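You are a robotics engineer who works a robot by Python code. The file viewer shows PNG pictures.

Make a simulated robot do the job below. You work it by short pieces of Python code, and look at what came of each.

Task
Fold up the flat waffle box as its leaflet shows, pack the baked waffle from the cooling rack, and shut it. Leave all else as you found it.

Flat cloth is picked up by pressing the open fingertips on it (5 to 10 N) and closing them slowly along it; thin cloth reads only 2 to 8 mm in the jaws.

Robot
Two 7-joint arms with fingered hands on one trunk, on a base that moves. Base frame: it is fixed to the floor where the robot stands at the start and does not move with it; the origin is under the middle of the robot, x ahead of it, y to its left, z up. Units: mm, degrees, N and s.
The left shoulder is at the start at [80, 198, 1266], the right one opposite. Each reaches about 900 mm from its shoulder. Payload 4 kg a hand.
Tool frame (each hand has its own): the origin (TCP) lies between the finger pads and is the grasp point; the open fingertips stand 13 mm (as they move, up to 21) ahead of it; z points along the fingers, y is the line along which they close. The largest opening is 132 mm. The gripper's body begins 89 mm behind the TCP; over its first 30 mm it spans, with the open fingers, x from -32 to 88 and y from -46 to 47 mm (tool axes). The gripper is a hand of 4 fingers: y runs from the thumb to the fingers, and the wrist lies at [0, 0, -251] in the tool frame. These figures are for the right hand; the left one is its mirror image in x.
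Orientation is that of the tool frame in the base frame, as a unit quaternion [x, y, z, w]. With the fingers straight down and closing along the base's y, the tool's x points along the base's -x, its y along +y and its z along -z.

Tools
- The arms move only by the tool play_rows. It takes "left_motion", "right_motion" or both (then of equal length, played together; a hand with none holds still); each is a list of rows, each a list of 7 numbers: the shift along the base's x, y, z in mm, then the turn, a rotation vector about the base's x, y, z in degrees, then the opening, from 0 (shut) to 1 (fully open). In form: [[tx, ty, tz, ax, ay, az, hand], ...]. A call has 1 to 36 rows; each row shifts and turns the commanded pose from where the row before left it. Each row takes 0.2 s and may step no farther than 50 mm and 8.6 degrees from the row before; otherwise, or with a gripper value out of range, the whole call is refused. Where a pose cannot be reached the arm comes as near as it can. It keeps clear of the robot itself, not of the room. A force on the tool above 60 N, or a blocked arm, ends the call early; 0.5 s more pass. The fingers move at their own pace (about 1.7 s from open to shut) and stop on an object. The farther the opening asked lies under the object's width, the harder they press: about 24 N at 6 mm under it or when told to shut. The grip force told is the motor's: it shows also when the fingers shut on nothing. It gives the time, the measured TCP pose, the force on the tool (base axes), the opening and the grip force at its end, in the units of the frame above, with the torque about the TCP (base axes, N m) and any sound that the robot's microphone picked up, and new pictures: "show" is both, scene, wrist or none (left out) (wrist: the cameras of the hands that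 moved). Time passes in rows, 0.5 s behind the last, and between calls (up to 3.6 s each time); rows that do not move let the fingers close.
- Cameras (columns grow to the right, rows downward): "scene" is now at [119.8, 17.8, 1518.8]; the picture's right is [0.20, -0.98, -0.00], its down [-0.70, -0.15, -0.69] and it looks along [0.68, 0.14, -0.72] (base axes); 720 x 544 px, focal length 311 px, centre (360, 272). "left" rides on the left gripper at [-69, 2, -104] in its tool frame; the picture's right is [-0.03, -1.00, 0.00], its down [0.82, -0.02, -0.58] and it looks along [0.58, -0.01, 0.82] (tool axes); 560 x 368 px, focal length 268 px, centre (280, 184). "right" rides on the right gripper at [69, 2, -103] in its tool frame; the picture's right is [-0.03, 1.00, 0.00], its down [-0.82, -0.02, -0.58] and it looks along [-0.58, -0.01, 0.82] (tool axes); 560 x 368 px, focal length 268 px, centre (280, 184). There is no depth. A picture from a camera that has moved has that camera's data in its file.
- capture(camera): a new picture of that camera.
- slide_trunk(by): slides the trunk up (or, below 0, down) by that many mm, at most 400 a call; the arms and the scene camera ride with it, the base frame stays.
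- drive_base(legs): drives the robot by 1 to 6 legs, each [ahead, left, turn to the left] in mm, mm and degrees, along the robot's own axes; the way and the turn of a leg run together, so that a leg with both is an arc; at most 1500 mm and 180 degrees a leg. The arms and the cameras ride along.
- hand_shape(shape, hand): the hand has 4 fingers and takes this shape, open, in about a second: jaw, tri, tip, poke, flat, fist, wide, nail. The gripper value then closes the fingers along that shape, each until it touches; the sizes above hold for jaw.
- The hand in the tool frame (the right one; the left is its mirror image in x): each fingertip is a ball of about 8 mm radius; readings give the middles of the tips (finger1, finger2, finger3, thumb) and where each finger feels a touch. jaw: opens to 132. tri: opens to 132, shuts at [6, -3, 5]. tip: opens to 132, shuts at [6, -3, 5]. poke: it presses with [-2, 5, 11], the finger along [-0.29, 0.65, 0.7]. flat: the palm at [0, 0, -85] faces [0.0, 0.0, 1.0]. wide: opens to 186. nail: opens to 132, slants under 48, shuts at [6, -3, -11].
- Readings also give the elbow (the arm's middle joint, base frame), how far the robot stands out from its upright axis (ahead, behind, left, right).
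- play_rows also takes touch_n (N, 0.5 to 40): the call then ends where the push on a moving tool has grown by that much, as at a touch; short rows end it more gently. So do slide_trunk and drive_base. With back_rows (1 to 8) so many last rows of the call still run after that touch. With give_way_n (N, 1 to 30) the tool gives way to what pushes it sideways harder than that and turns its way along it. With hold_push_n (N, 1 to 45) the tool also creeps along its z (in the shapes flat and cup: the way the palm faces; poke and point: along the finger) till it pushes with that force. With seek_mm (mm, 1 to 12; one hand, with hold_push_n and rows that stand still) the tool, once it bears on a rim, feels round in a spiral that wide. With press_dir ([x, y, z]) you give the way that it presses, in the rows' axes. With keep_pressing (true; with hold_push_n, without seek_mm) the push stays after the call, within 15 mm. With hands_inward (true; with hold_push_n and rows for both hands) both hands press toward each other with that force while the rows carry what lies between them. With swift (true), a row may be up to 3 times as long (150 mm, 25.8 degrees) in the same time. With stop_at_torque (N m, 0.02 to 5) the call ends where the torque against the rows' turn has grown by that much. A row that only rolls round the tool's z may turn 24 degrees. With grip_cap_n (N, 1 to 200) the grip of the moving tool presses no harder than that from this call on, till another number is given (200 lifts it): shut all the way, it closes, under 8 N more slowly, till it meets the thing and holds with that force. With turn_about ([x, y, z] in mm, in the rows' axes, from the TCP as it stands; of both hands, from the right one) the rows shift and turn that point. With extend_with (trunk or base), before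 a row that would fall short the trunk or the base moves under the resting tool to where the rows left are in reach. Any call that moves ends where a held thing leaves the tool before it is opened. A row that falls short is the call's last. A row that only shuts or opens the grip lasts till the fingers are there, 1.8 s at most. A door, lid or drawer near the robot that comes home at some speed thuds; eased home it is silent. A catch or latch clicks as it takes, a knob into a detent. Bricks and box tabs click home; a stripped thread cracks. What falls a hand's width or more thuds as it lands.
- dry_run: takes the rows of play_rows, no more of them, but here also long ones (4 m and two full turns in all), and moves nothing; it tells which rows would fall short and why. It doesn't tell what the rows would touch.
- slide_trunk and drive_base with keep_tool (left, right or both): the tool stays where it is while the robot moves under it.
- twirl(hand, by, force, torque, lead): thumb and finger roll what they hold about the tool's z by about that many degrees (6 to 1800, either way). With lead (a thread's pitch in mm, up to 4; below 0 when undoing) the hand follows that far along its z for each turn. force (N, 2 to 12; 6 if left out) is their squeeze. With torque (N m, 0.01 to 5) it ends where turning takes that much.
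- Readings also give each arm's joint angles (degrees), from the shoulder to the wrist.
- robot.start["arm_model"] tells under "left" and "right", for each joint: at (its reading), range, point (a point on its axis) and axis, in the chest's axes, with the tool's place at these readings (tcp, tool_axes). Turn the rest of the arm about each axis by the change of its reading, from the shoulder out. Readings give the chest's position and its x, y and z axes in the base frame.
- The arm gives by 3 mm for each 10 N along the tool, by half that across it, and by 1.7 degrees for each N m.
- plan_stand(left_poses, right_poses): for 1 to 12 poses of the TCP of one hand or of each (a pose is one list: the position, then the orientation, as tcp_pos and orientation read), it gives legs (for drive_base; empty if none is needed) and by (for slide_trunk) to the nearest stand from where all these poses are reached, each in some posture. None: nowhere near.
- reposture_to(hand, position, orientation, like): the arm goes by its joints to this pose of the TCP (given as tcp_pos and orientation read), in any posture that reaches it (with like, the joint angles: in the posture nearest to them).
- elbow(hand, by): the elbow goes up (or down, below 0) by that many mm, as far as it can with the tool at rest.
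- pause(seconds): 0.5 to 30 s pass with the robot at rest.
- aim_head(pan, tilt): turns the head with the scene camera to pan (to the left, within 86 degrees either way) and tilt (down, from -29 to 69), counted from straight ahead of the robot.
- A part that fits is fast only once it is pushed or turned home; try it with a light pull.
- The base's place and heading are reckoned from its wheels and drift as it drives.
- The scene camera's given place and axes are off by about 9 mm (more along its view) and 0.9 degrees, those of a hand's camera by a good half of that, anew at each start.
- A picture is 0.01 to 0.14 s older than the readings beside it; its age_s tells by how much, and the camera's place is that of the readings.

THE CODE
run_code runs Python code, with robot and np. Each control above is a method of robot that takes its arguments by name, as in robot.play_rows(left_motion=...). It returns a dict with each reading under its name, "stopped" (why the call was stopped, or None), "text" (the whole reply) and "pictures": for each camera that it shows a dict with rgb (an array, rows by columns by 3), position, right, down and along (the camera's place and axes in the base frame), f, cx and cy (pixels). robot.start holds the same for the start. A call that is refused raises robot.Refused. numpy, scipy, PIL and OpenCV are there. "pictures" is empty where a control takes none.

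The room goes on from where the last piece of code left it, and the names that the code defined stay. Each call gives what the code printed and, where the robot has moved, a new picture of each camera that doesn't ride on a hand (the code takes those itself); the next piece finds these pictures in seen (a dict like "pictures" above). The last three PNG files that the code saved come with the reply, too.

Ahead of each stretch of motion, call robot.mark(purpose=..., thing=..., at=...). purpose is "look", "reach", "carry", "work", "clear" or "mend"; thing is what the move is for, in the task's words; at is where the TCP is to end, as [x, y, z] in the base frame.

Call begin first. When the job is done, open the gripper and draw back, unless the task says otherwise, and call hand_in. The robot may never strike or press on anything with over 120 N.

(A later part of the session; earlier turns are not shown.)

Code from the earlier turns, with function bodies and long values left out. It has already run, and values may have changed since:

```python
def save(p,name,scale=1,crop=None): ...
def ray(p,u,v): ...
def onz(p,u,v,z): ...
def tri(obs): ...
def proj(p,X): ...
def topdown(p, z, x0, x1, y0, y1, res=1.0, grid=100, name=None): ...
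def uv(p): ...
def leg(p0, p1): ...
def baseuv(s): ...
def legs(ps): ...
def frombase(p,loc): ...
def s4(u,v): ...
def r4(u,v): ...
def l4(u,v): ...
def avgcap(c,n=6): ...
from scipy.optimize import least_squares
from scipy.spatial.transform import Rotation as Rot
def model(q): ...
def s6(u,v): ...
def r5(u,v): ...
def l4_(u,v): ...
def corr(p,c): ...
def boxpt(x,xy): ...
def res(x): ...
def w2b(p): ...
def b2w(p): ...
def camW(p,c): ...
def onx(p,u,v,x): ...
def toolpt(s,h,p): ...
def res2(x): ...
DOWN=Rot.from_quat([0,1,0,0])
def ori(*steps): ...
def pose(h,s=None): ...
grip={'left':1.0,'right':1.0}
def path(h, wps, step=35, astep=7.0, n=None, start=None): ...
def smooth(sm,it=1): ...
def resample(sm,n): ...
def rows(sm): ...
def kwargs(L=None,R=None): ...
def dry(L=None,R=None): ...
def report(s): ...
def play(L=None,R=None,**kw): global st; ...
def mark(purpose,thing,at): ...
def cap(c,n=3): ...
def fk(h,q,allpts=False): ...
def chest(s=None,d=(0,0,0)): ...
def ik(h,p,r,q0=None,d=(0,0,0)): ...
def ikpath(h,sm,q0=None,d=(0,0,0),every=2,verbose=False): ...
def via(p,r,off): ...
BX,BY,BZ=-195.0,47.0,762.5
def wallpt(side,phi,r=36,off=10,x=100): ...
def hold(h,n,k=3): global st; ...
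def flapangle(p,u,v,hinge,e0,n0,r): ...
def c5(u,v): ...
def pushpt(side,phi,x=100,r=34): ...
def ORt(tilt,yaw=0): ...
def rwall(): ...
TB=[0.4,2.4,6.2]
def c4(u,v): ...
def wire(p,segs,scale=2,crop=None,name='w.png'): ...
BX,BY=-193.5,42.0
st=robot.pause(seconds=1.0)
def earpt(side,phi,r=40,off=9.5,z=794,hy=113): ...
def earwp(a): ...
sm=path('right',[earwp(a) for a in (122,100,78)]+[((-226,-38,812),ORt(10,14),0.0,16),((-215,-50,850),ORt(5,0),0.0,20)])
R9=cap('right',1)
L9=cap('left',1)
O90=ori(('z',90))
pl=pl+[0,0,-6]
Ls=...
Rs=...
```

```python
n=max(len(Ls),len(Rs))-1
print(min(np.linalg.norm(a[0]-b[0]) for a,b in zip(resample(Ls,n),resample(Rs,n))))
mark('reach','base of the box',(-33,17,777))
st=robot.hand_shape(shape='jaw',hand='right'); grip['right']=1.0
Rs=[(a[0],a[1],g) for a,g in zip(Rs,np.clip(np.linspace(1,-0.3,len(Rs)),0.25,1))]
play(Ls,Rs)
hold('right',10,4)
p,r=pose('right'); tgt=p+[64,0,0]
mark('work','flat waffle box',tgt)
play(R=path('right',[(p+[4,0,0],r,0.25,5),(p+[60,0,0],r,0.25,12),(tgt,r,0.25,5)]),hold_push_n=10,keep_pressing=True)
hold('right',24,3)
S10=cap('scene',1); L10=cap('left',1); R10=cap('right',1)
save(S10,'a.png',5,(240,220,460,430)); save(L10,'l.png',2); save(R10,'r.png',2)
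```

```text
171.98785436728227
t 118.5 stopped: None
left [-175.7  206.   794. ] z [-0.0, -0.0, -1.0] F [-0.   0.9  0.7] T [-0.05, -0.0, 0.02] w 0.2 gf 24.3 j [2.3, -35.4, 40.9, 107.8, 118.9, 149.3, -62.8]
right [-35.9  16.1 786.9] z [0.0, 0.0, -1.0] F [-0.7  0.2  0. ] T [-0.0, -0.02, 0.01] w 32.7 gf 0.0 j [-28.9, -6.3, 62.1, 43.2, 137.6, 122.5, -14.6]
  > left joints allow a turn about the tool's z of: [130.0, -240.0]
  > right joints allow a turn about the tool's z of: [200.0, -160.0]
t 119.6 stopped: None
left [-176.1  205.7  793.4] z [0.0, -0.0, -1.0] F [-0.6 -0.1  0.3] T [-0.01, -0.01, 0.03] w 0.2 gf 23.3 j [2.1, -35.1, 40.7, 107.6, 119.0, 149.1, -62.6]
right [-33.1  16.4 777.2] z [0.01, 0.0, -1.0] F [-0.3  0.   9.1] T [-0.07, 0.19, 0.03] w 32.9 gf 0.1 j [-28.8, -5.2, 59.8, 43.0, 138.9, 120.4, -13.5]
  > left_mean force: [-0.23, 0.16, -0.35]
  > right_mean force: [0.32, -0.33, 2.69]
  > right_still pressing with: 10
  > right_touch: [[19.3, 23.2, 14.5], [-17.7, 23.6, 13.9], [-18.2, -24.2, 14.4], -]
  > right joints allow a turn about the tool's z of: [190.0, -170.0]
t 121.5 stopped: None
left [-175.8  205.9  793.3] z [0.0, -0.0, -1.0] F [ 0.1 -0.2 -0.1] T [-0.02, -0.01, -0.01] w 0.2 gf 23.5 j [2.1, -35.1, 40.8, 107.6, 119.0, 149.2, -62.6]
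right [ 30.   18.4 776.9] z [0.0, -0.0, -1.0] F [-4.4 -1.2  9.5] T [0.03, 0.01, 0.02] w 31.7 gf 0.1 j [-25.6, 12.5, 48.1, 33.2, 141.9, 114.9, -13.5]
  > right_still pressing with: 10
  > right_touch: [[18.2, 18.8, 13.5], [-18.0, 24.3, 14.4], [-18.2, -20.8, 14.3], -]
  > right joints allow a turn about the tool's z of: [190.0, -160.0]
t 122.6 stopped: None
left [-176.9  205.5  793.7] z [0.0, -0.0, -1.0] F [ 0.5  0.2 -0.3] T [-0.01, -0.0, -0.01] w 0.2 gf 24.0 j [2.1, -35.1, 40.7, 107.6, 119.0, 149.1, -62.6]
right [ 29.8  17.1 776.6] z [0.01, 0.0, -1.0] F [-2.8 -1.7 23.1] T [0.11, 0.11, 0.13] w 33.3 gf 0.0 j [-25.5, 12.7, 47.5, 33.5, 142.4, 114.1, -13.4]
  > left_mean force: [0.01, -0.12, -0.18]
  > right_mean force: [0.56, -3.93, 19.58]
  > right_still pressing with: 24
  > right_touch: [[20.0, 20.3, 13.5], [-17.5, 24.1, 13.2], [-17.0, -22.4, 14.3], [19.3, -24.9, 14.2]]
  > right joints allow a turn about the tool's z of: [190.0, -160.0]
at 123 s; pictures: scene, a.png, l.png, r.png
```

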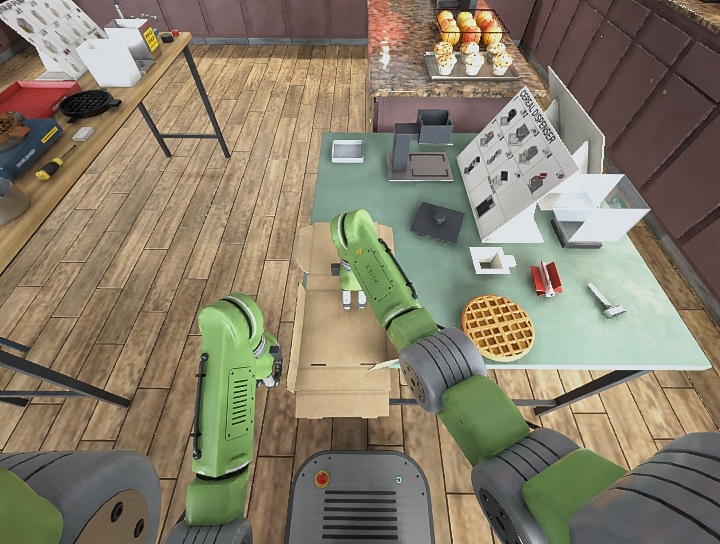

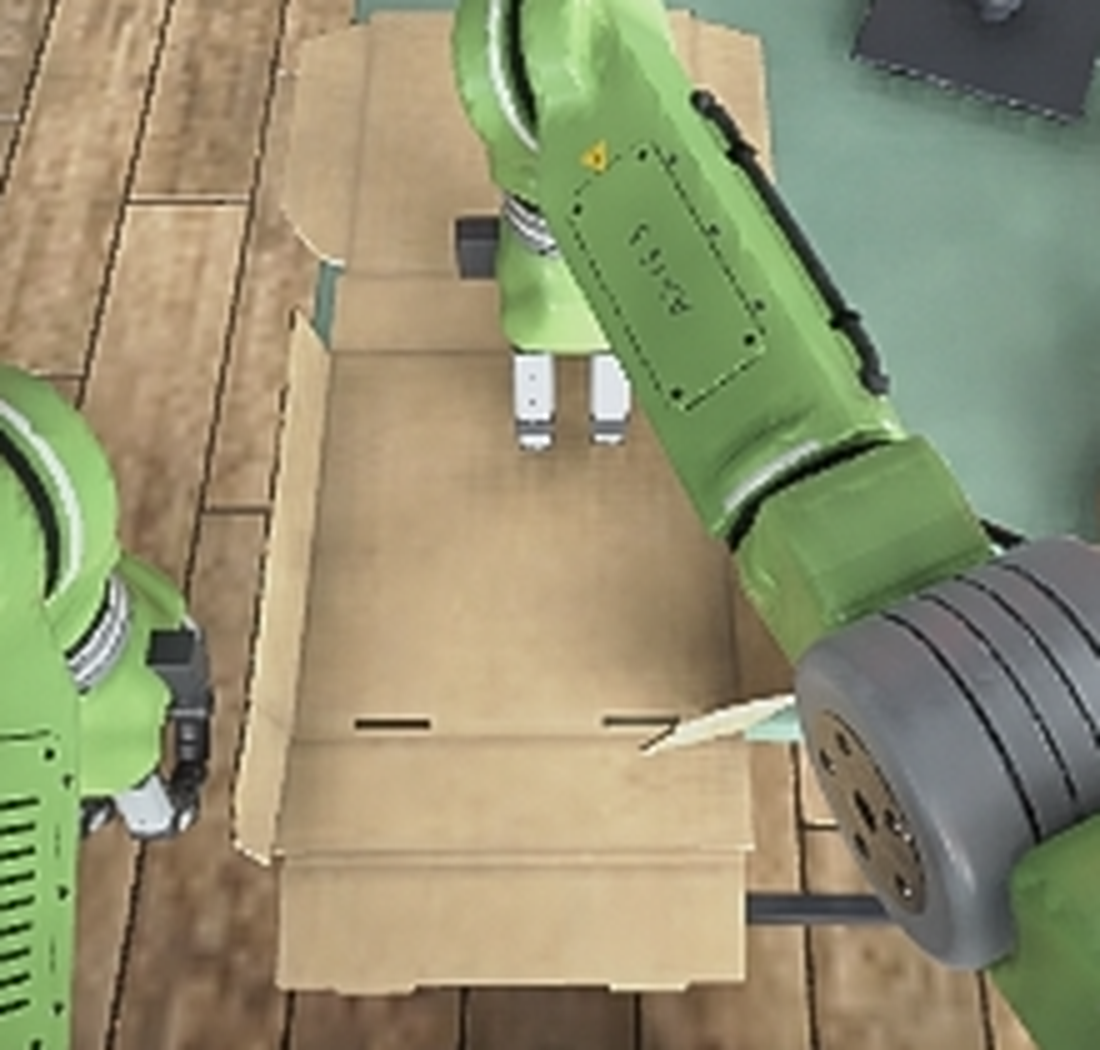

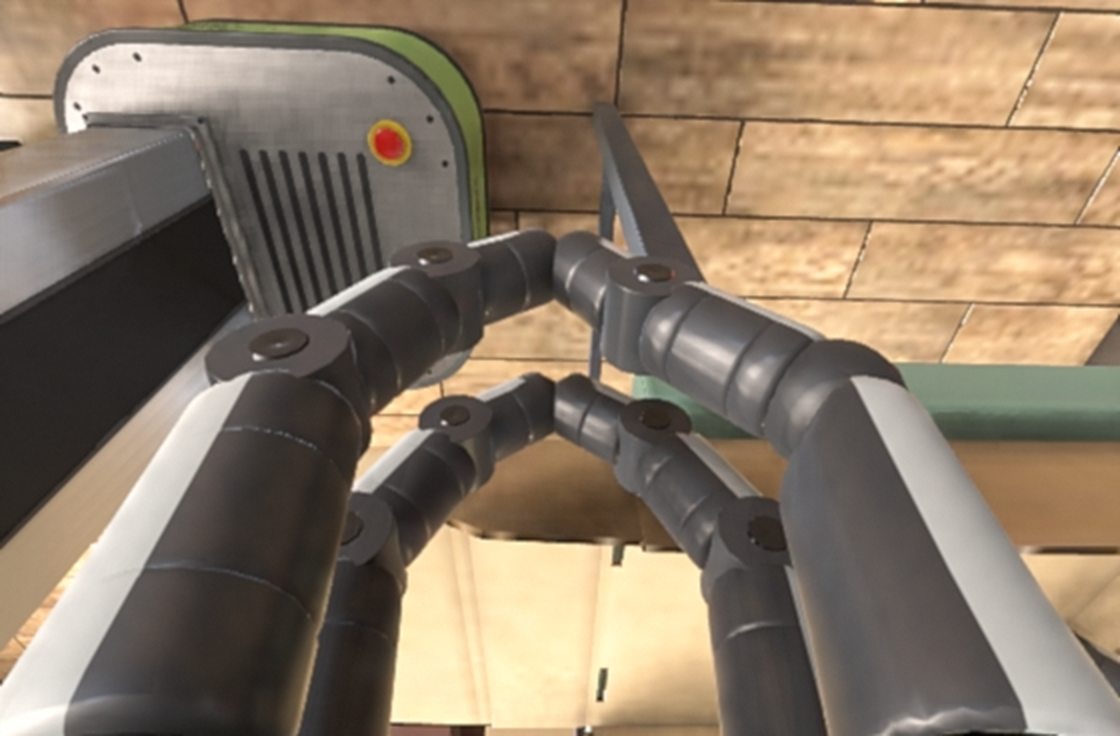

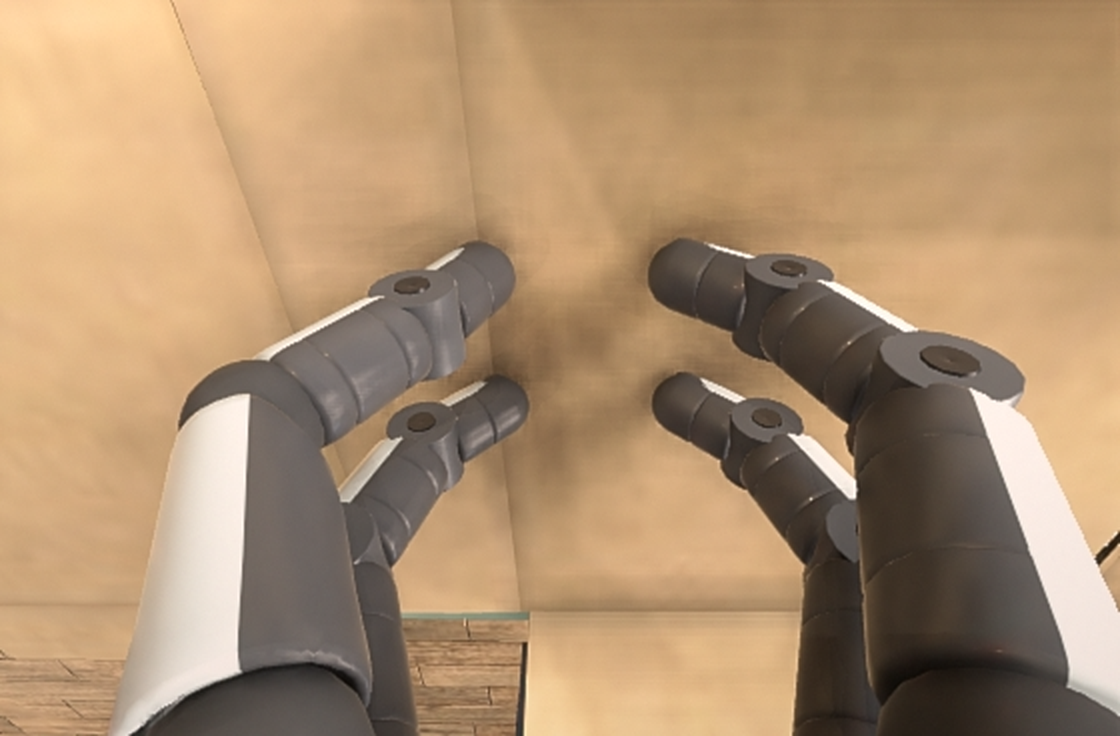

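```python
def d5(u,v): return 240+u/5,220+v/5
print([onz(S10,*d5(*q),BZ) for q in [(330,352),(290,742),(748,737),(277,987),(745,981),(371,13),(690,13),(356,724),(429,724),(603,721)]])
print('R',onz(R10,521/2,611/2,BZ),onz(R10,450/2,0,BZ))
BX,BY=-141,41
print(flapangle(S10,*d5(296,307),(BX+211,BY+108,BZ-1.5),(0,1,0),(0,0,1),50))
print(flapangle(R10,526/2,642/2,(BX+211,BY+108,BZ-1.5),(0,1,0),(0,0,1),50))
save(S10,'a.png',14,(350,335,420,395))
```

```text
[array([ 54.9, 152.7, 762.5]), array([-160.7,  150.1,  762.5]), array([-158.1,  -66.3,  762.5]), array([-267.1,  143.7,  762.5]), array([-264.6,  -59.2,  762.5]), array([311.4, 151.6, 762.5]), array([312.2, -54.5, 762.5]), array([-152.1,  119.8,  762.5]), array([-152.1,   85.1,  762.5]), array([-150.5,    2.4,  762.5])]
R [ 54.6 155.5 762.5] [ 55.8 -50.8 762.5]
(np.float64(66.0), np.float64(4.7))
(np.float64(-10.5), np.float64(15.4))
at 123 s; pictures: a.png
```

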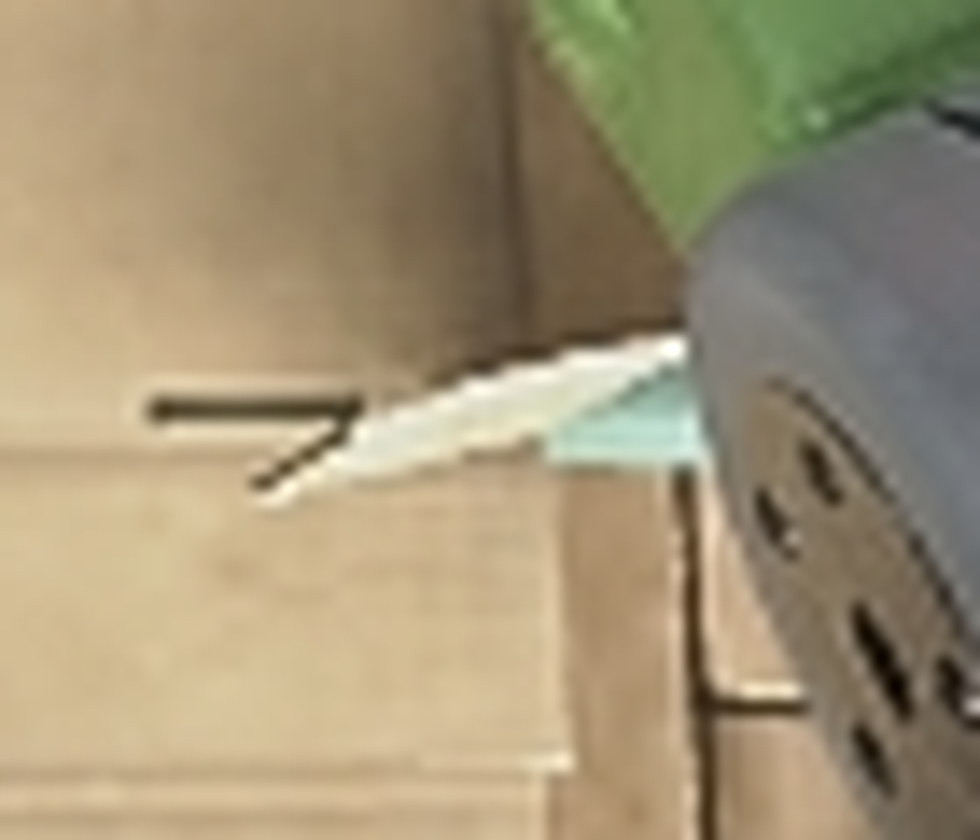

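```python
BX,BY,BA=-159.5,42.0,0.7
def Rx(a): return Rot.from_euler('x',a,degrees=True).as_matrix()
def Ry(a): return Rot.from_euler('y',a,degrees=True).as_matrix()
def Rz(a): return Rot.from_euler('z',a,degrees=True).as_matrix()
def bw(p): return np.array([BX,BY,BZ-1])+Rz(BA)@np.array(p,float)
def wallP(sd,w,x,h): return bw(np.array([x,sd*108,0])+Rx(sd*w)@np.array([0,sd*h,0]))
def earP(sd,w,e,l,h): return bw(np.array([0,sd*108,0])+Rx(sd*w)@(np.array([0,sd*h,0])+Ry(e)@np.array([-l,0,0])))
def boxsegs(wl=75,wr=75,el=0,er=0,fw=0,s1=0,s2=0,bk=0,ld=0,fl=0,fr=0):
    S=[]
    def poly(P_,c): 
        for a,b in zip(P_,P_[1:]+P_[:1]): S.append((a,b,c))
    poly([bw(p) for p in [(0,108,0),(211,108,0),(211,-108,0),(0,-108,0)]],(255,0,0))
    for sd,w,e in((1,wl,el),(-1,wr,er)):
        poly([wallP(sd,w,x,h) for x,h in[(0,0),(211,0),(211,50),(0,50)]],(0,0,255))
        poly([earP(sd,w,e,l,h) for l,h in[(0,1.5),(57,1.5),(57,40),(42,48),(0,48)]],(0,200,0))
    p=np.zeros(3); a=0
    for L_,ang,hw in((52.4,fw,107),(7,s1,103),(48.5,s2,103)):
        a+=ang; q=p+Ry(a)@np.array([-L_,0,0]); poly([bw(p+[0,hw,0]),bw(q+[0,hw,0]),bw(q-[0,hw,0]),bw(p-[0,hw,0])],(255,0,255)); p=q
    p=np.array([211.,0,0]); q=p+Ry(-bk)@np.array([54.6,0,0]); poly([bw(p+[0,107,0]),bw(q+[0,107,0]),bw(q-[0,107,0]),bw(p-[0,107,0])],(255,128,0))
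    RL=Ry(-bk-ld); poly([bw(q+RL@np.array(v)) for v in[(0,103.5,0),(203.4,103.5,0),(203.4,-103.5,0),(0,-103.5,0)]],(255,0,0))
    for sd,f_ in((1,fl),(-1,fr)):
        poly([bw(q+RL@(np.array([l,sd*103.5,0])+Rx(sd*f_)@np.array([0,sd*h,0]))) for l,h in[(3,0),(12,22),(50,43),(178,43),(195,0)]],(0,160,160))
    return S
def e14(u,v): return np.array([350+u/14,335+v/14])
f=least_squares(lambda x:np.r_[proj(S10,earP(-1,x[0],x[1],57,1.5))-e14(262,497),proj(S10,earP(-1,x[0],x[1],57,40))-e14(352,428)],[70,80]); print(f.x,f.fun)
g=least_squares(lambda x:np.r_[proj(S10,wallP(1,x[0],211,50))-d5(296,307)],[70]); print(g.x,g.fun)
sg=boxsegs(g.x[0],f.x[0],0,f.x[1])
wire(S10,sg,5,(240,220,460,430),'a.png'); wire(L10,sg,2,name='l.png'); wire(R10,sg,2,name='r.png')
```

```text
[68.4 76.3] [-0.3  0.1  0.1 -0.1]
[77.9] [0.1 1. ]
at 123 s; pictures: a.png, l.png, r.png
```

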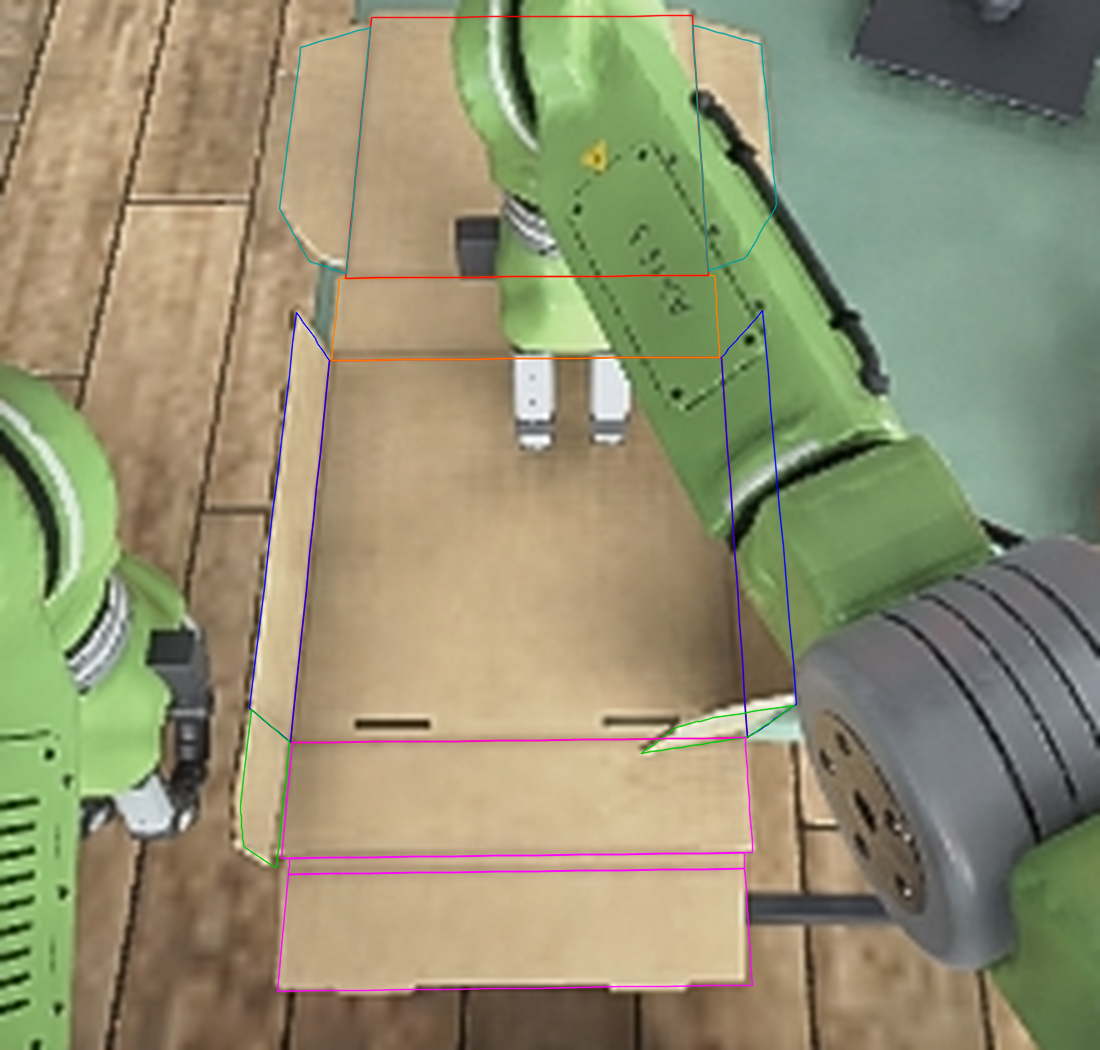

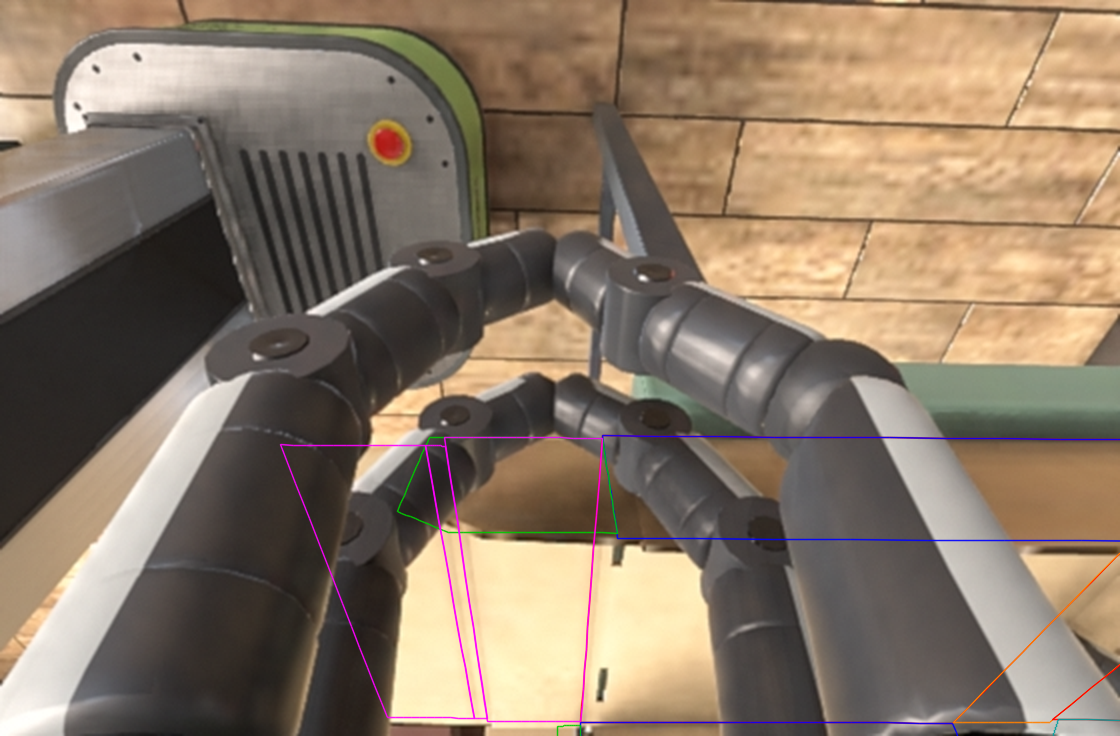

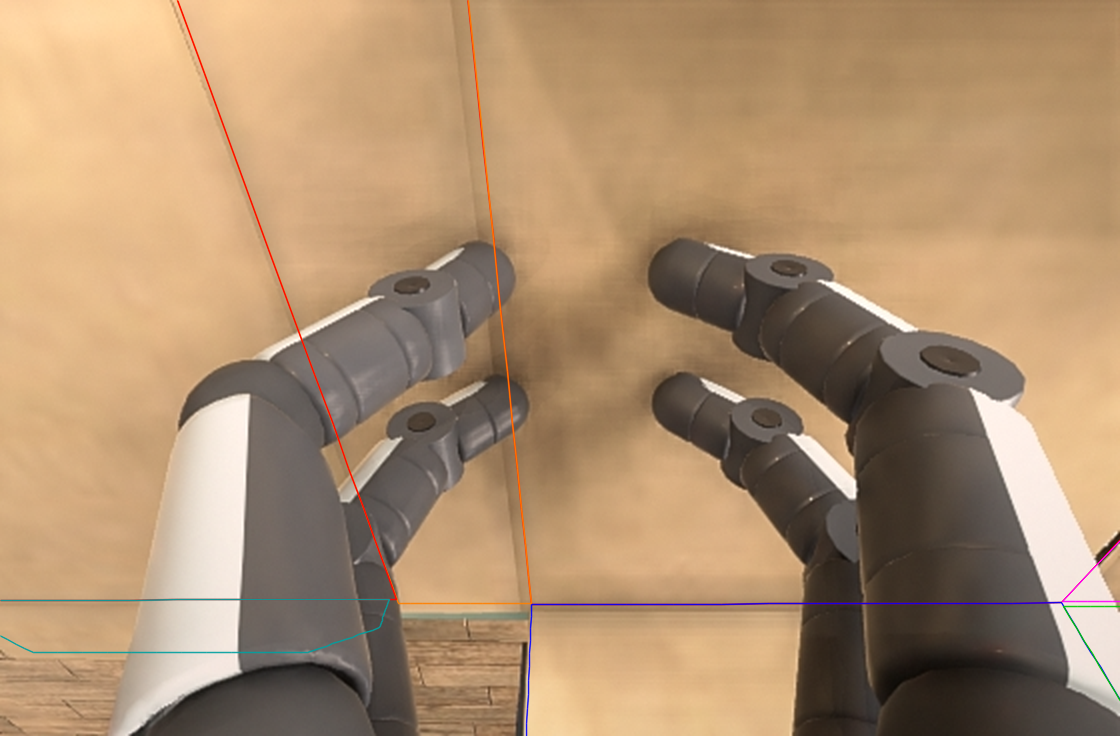

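```python
HX,HY=BX-1.3,157.0
pts=[(-38,44),(-42,27),(-51,6),(-53,-12),(-42,-30),(-28,-41),(-10,-48),(4,-50)]
sm=path('left',[((HX+a,HY+b,797),O90,0.0,24) for a,b in pts]+[(None,None,None,10,10)])
dry(L=sm)
mark('work','left ear',sm[-1][0])
play(L=sm)
S10=cap('scene',1); L10=cap('left',1)
wire(L10,boxsegs(78,68,140,76),2,name='l.png'); save(S10,'a.png',5,(240,220,460,430))
```

```text
every row is in reach
left fingertips at the last pose, as now bent (base frame): [[503.0, -123.0, 792.0], [538.0, -131.0, 792.0], [541.0, -122.0, 792.0], [506.0, -114.0, 793.0]]
t 127.1 stopped: None
left [-155.5  106.5  795.7] z [0.0, -0.0, -1.0] F [-0.1  0.5  0.9] T [0.06, 0.01, -0.01] w 0.2 gf 23.8 j [-17.9, -27.1, 38.9, 102.4, 116.9, 151.5, -44.5]
right [ 31.4  18.4 776.7] z [0.0, 0.0, -1.0] F [ 0.7 -0.5 24. ] T [-0.06, 0.47, 0.11] w 33.0 gf 0.1 j [-25.4, 13.7, 46.8, 32.7, 142.5, 113.9, -13.4]
  > left_mean force: [-0.12, -0.59, 0.65]
  > left_touch: [-, -, -, [-24.3, -28.0, -18.6]]
  > right_mean force: [0.95, -0.98, 23.91]
  > right_still pressing with: 24
  > right_touch: [[18.9, 24.2, 13.9], [-18.6, 22.9, 13.2], [-19.5, -24.0, 15.4], -]
  > left joints allow a turn about the tool's z of: [150.0, -220.0]
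at 127 s; pictures: scene, l.png, a.png
```

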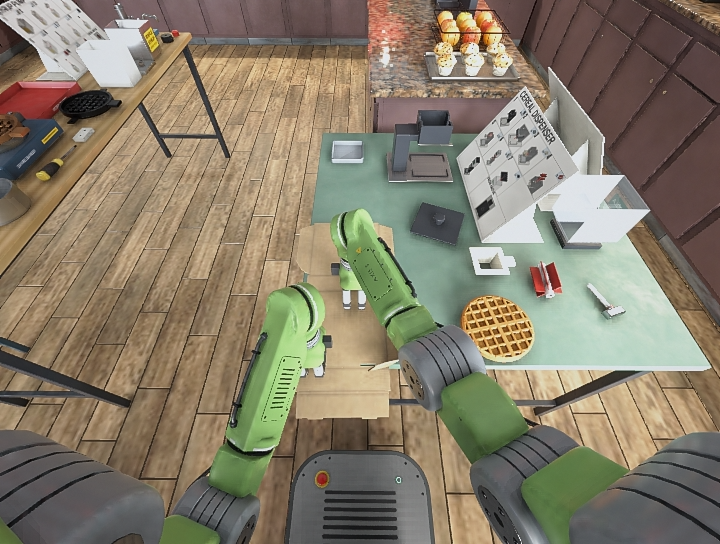

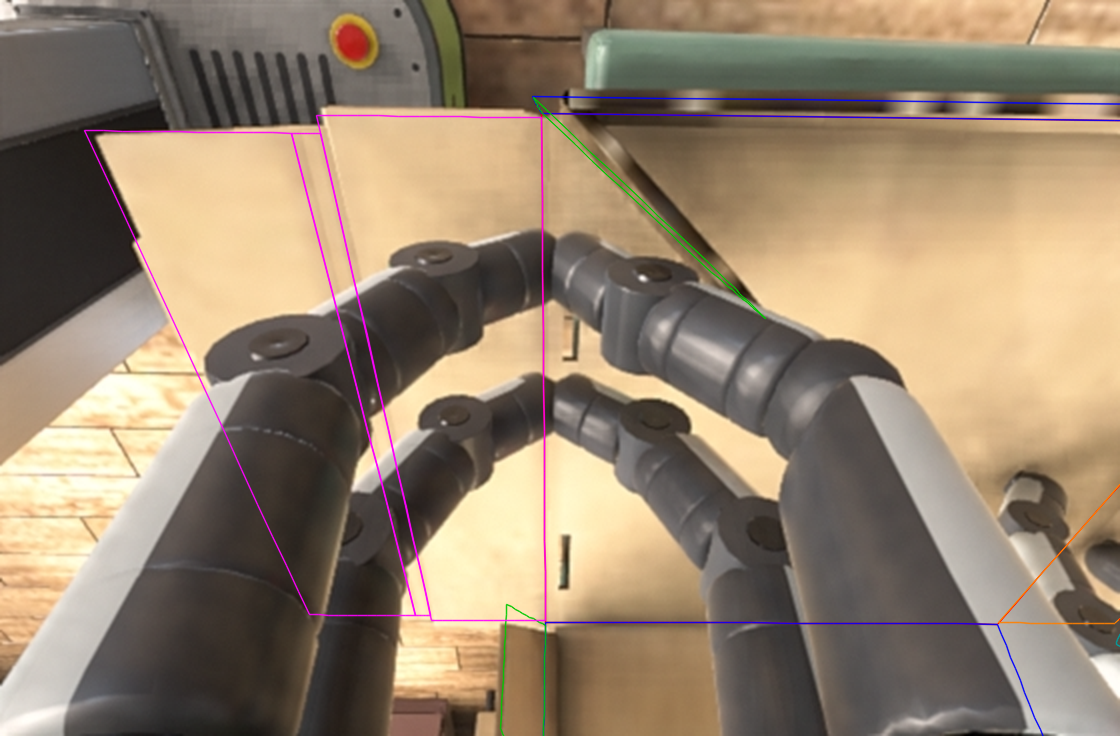

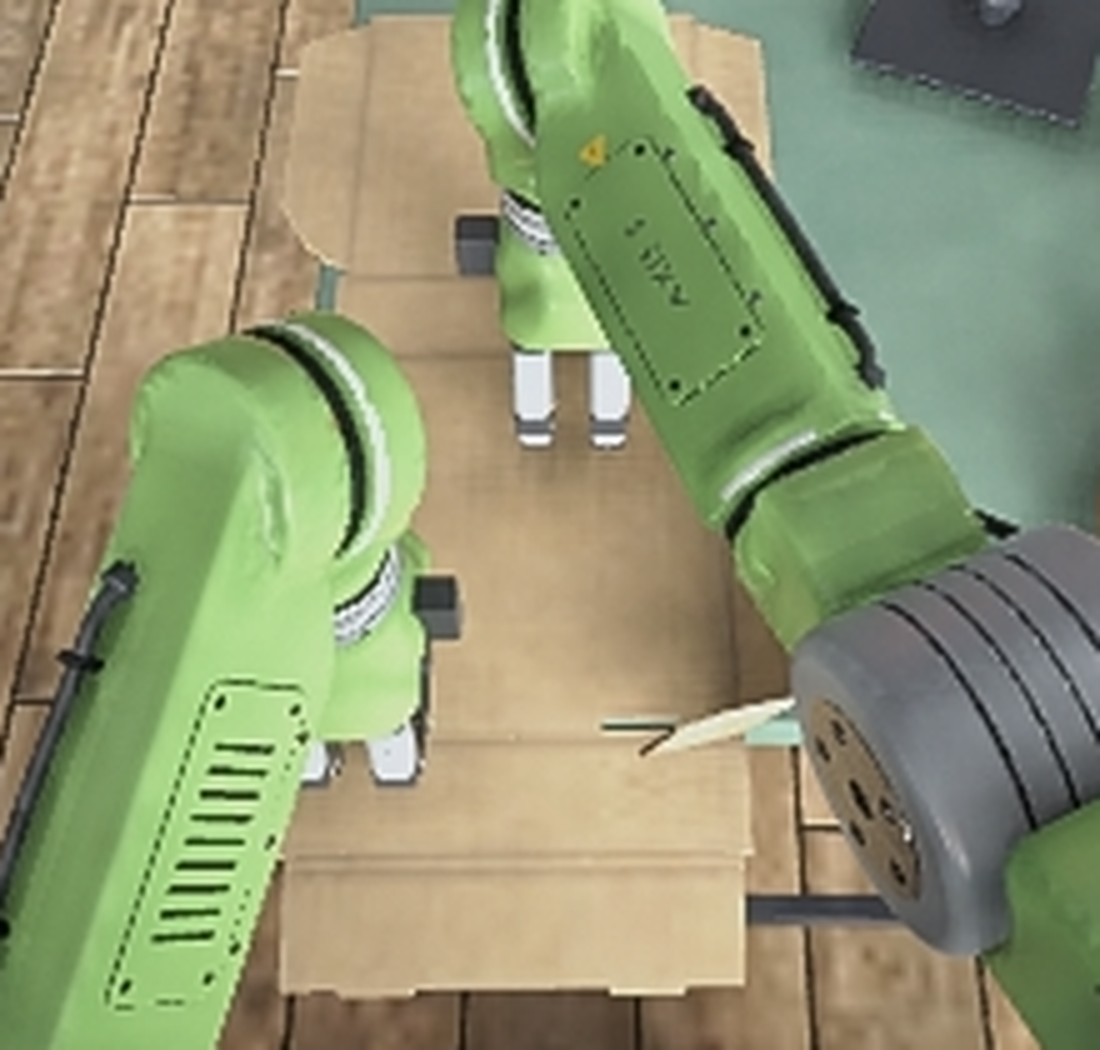

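```python
FP=[0,-74,5]
print(O90.apply(FP))
for tilt in (0,10,20):
  for y in (42,90):
    O=ori(('z',90),('y',-tilt))
    tgt=via((BX-88,y,712),O,FP)
    sm=path('left',[((-220,110,830),O90,0.3),(tgt+[-25,0,100],O,1),(tgt,O,1)])
    q,e=ikpath('left',sm,every=3); print(tilt,y,tgt,q.round(),round(e,1))
    t=robot.dry_run(**kwargs(L=sm))['text']; print('   ',t.split('\n')[0][:300])
```

```text
[74. -0. -5.]
0 42 [-321.5   42.   717. ] [-55. -34.  14. 119. 137. 124.  12.] 0.0
    every row is in reach
0 90 [-321.5   90.   717. ] [-45. -41.  15. 123. 140. 119.   5.] 0.0
    every row is in reach
10 42 [-321.2   42.   704.1] [-67. -36.  12. 120. 134. 112.  31.] 0.0
    every row is in reach
10 90 [-321.2   90.   704.1] [-59. -45.  12. 124. 139. 104.  27.] 0.0
    every row is in reach
20 42 [-318.7   42.   691.4] [-80. -38.  11. 117. 127. 105.  48.] 0.0
    every row is in reach
20 90 [-318.7   90.   691.4] [-76. -46.  11. 121. 131.  98.  50.] 0.0
    every row is in reach
at 127 s; pictures: scene
```

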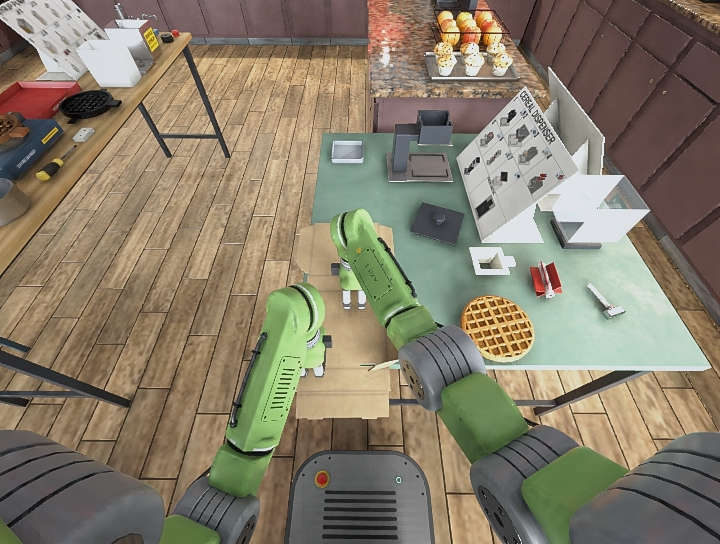

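```python
def OF(t): return ori(('z',90),('y',-t))
def far(p,t,g,*rest):
    O=OF(t); return (via(p,O,[0,-(8+66*g),5]),O,g)+tuple(rest)
FY=52
Ls=smooth(path('left',[far((-172,110,792),0,0,14),far((-202,104,794),0,0.05,18),far((-245,78,794),4,0.5,22),far((-280,57,782),11,1.0,20),far((-284,FY,752),15,1.0,16),far((-279,FY,730),15,1.0,12),far((-258,FY,728),15,1.0,11)]))
pr,rr=pose('right')
Rs=smooth(path('right',[(pr+[0,0,14],rr,0.25,5),(pr+[-40,0,15],rr,0.25,5),(pr+[-41,0,10],rr,0.25,3)]))
print(len(Ls),len(Rs)); dry(Ls,Rs)
mark('reach','front wall',Ls[-1][0])
play(Ls,Rs)
hold('right',26,5)
S10=cap('scene',1); L10=cap('left',1)
sg=boxsegs(78,68,75,76)
wire(L10,sg,2,name='l.png'); wire(S10,sg,5,(240,220,460,430),'a.png')
```

```text
20 15
every row is in reach
left fingertips at the last pose, as now bent (base frame): [[510.0, -305.0, 708.0], [545.0, -314.0, 708.0], [547.0, -305.0, 711.0], [512.0, -297.0, 711.0]]
right fingertips at the last pose, as now bent (base frame): [[659.0, -36.0, 769.0], [624.0, -26.0, 769.0], [637.0, 20.0, 768.0], [672.0, 11.0, 769.0]]
t 131.4 stopped: None
left [-329.7   55.3  713.2] z [0.26, 0.0, -0.97] F [-2.9  0.  -0.3] T [-0.0, -0.1, -0.02] w 131.9 gf 0.1 j [-77.1, -36.8, 5.3, 126.6, 128.6, 112.5, 40.3]
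right [-11.7  17.3 777.3] z [0.01, 0.0, -1.0] F [ 0.3 -0.8  5.8] T [0.04, 0.01, -0.02] w 33.1 gf 0.0 j [-27.6, 0.8, 55.3, 40.5, 139.7, 118.7, -13.5]
  > left_touch: [-, -, [18.0, -70.4, -40.7], [-18.6, -69.3, -40.9]]
  > right_touch: [[17.3, 24.0, 14.1], [-17.9, 22.9, 13.9], [-18.3, -24.4, 14.0], -]
  > left joints allow a turn about the tool's z of: [210.0, -130.0]
  > right joints allow a turn about the tool's z of: [190.0, -160.0]
t 132.9 stopped: None
left [-330.4   53.4  713.6] z [0.26, 0.0, -0.97] F [-0.   0.4 -0.5] T [0.0, 0.02, -0.01] w 131.4 gf 0.0 j [-77.1, -36.8, 5.3, 126.6, 128.6, 112.4, 40.4]
right [-10.5  16.6 776.3] z [0.01, 0.0, -1.0] F [-2.8 -4.4 26.5] T [-0.08, 0.32, 0.06] w 32.2 gf 0.0 j [-27.5, 1.7, 54.4, 40.1, 140.1, 118.3, -13.5]
  > left_mean force: [-0.64, -0.44, -0.27]
  > right_mean force: [2.99, -2.72, 22.82]
  > right_still pressing with: 26
  > right_touch: [[19.2, 24.0, 14.8], [-17.9, 23.7, 13.9], [-18.6, -22.8, 14.3], [18.4, -26.0, 13.7]]
  > right joints allow a turn about the tool's z of: [190.0, -170.0]
at 133 s; pictures: scene, l.png, a.png
```

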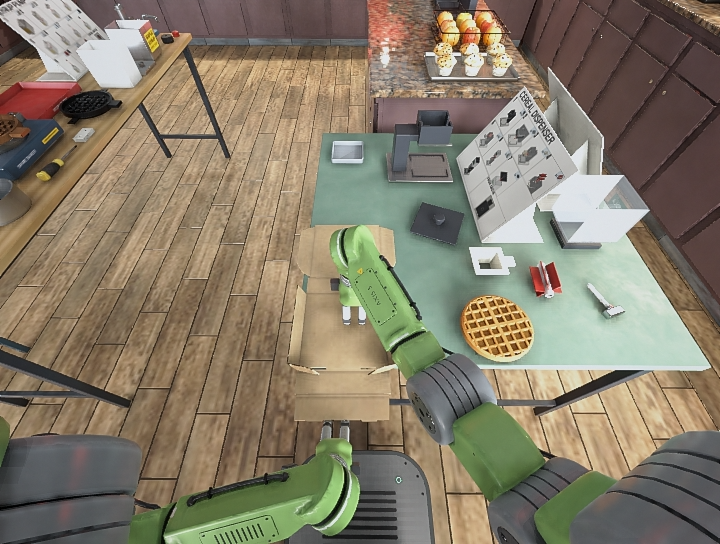

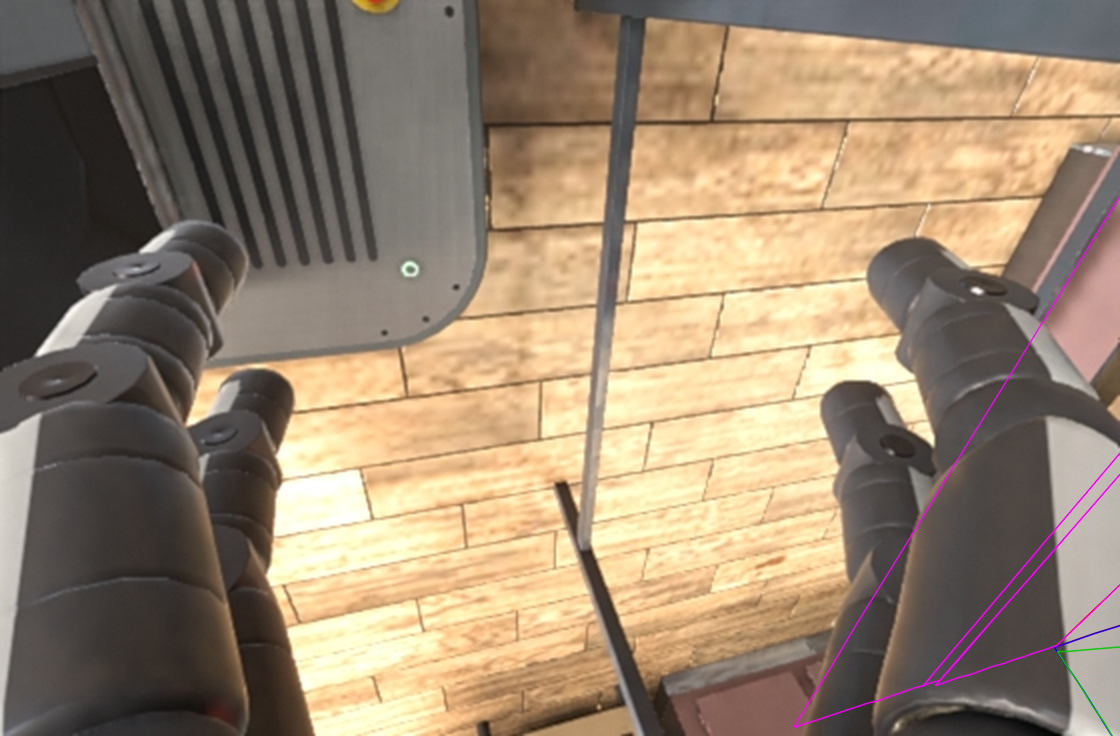

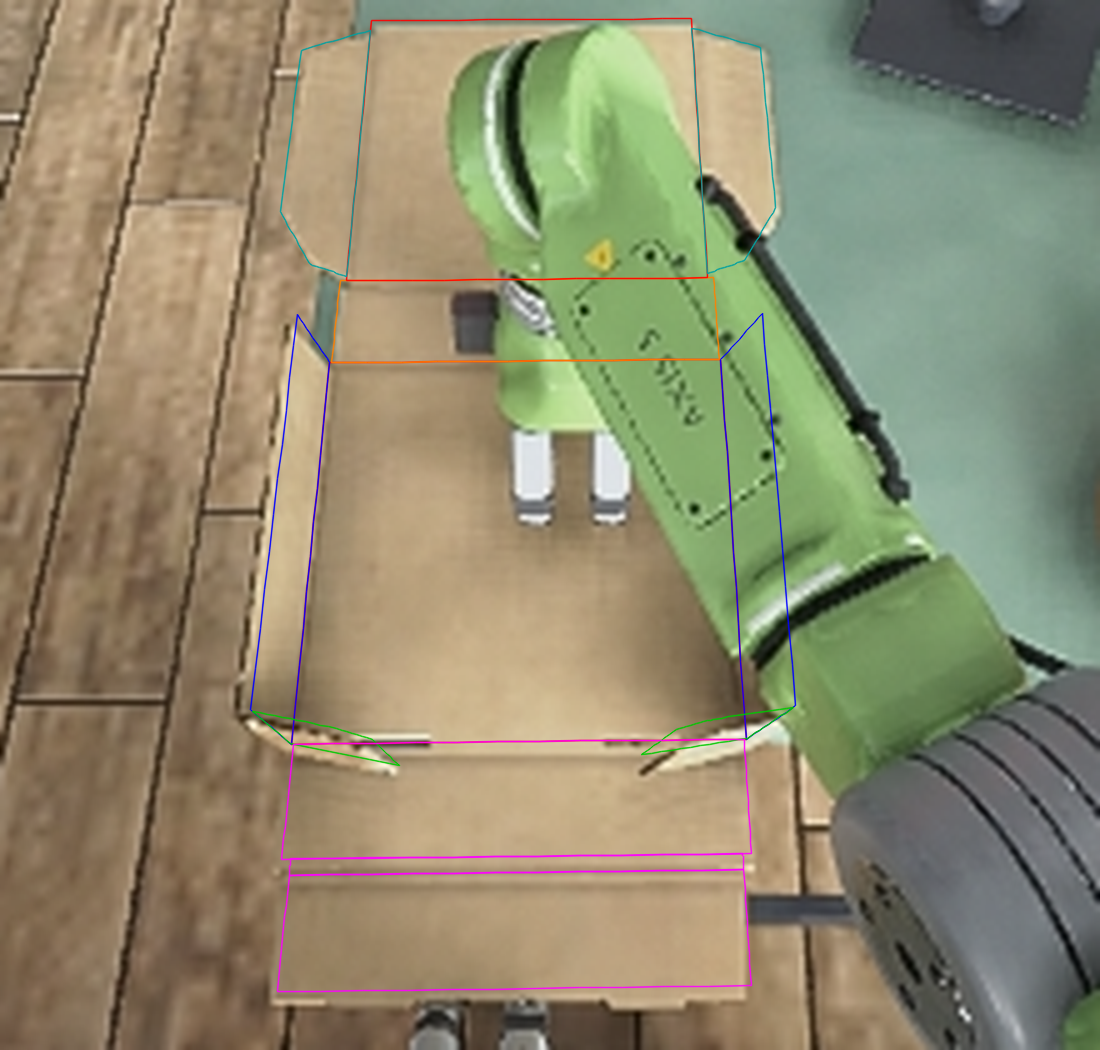

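```python
print([onz(S10,*d5(*q),BZ) for q in [(330,373),(293,760),(748,756),(371,27),(690,26),(429,743),(605,742),(272,1003),(745,999),(277,873),(754,869)]])
save(S10,'a.png',9,(280,345,410,435))
```

```text
[array([ 43. , 151.7, 762.5]), array([-168.6,  148.1,  762.5]), array([-166.5,  -66.3,  762.5]), array([301.7, 151. , 762.5]), array([303.3, -54.5, 762.5]), array([-160.5,   84.6,  762.5]), array([-159.9,    1.2,  762.5]), array([-273.2,  145.4,  762.5]), array([-271.6,  -59.3,  762.5]), array([-219.5,  149.6,  762.5]), array([-217.6,  -66.2,  762.5])]
at 133 s; pictures: a.png
```

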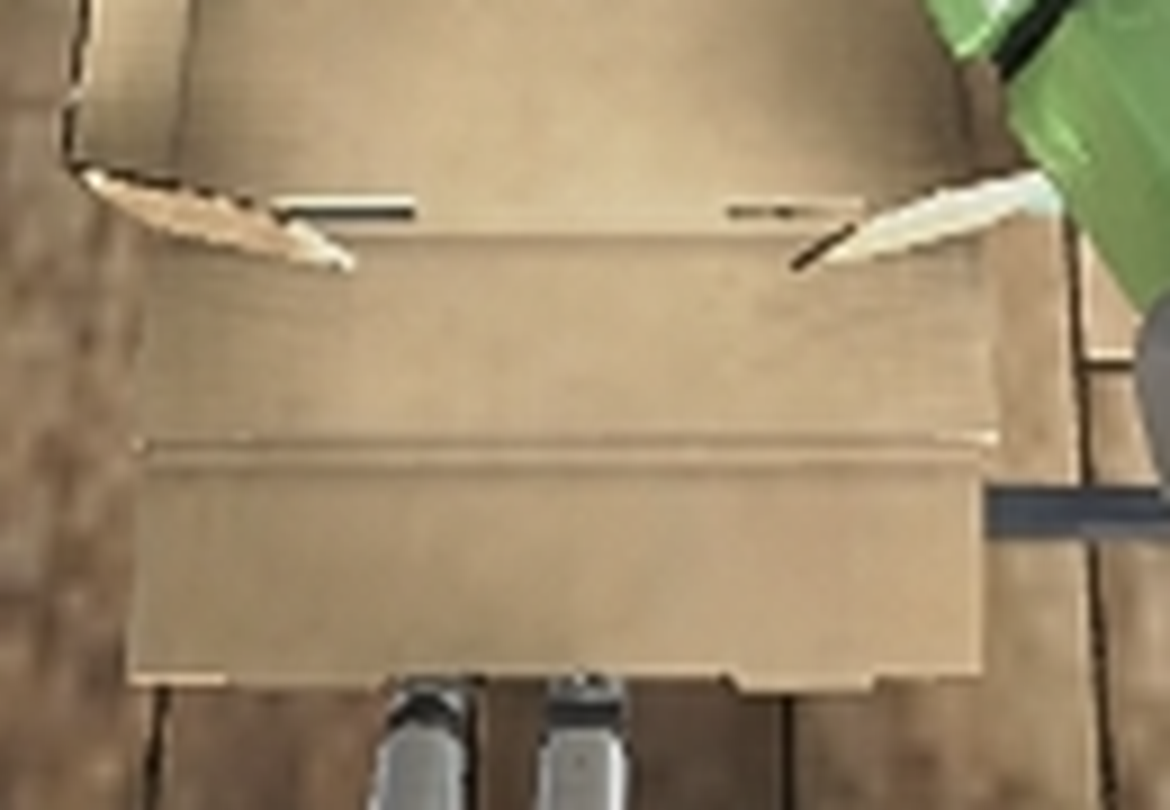

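```python
BX,BY=-166.5,41.5
def chain(phi,psi,rho=33,off=9.5,y=None):
    u=lambda a:np.array([-np.cos(np.radians(a)),0,np.sin(np.radians(a))]); n=lambda a:np.array([-np.sin(np.radians(a)),0,-np.cos(np.radians(a))])
    return np.array([BX,FY if y is None else y,BZ-1])+52.4*u(phi)+7*u(phi+psi/2)+rho*u(phi+psi)+off*n(phi+psi)
Ls=path('left',[far(chain(a,b,30),15,1.0,16) for a,b in [(0,0),(8,8),(18,15),(30,22),(42,26),(53,28),(62,28)]])
dry(L=Ls)
mark('work','front wall',Ls[-1][0])
play(L=Ls); print(st['left_fingertips'])
S10=cap('scene',1); L10=cap('left',1)
sg=boxsegs(73,68,76,76,62,14,14)
wire(L10,sg,2,name='l.png'); wire(S10,sg,7,(260,300,430,430),'a.png')
```

```text
every row is in reach
left fingertips at the last pose, as now bent (base frame): [[509.0, -315.0, 807.0], [544.0, -324.0, 806.0], [581.0, -186.0, 845.0], [546.0, -177.0, 845.0]]
t 136.0 stopped: None
left [-277.1   51.3  831.1] z [0.26, 0.0, -0.97] F [-1.  -1.1 -0.7] T [-0.02, 0.06, 0.02] w 131.7 gf 0.1 j [-58.6, -40.8, 27.0, 131.7, 111.3, 141.7, -1.2]
right [-10.9  16.8 776.5] z [-0.0, 0.0, -1.0] F [-2.2 -3.7 26.1] T [-0.05, 0.57, 0.09] w 32.6 gf 0.1 j [-27.4, 2.1, 54.4, 39.7, 140.1, 118.6, -13.7]
  > left_touch: [-, -, [18.7, -82.4, 7.1], [-19.1, -81.6, 6.4]]
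  > right_still pressing with: 26
  > right_touch: [[18.7, 24.0, 13.9], [-17.7, 23.1, 14.0], [-16.5, -23.1, 13.7], [20.7, -27.1, 14.0]]
  > left joints allow a turn about the tool's z of: [180.0, -180.0]
[[-17.2, 73.9, 4.6], [17.5, 74.4, 6.6], [18.1, -73.6, 6.0], [-19.0, -73.7, 6.1]]
at 136 s; pictures: scene, l.png, a.png
```

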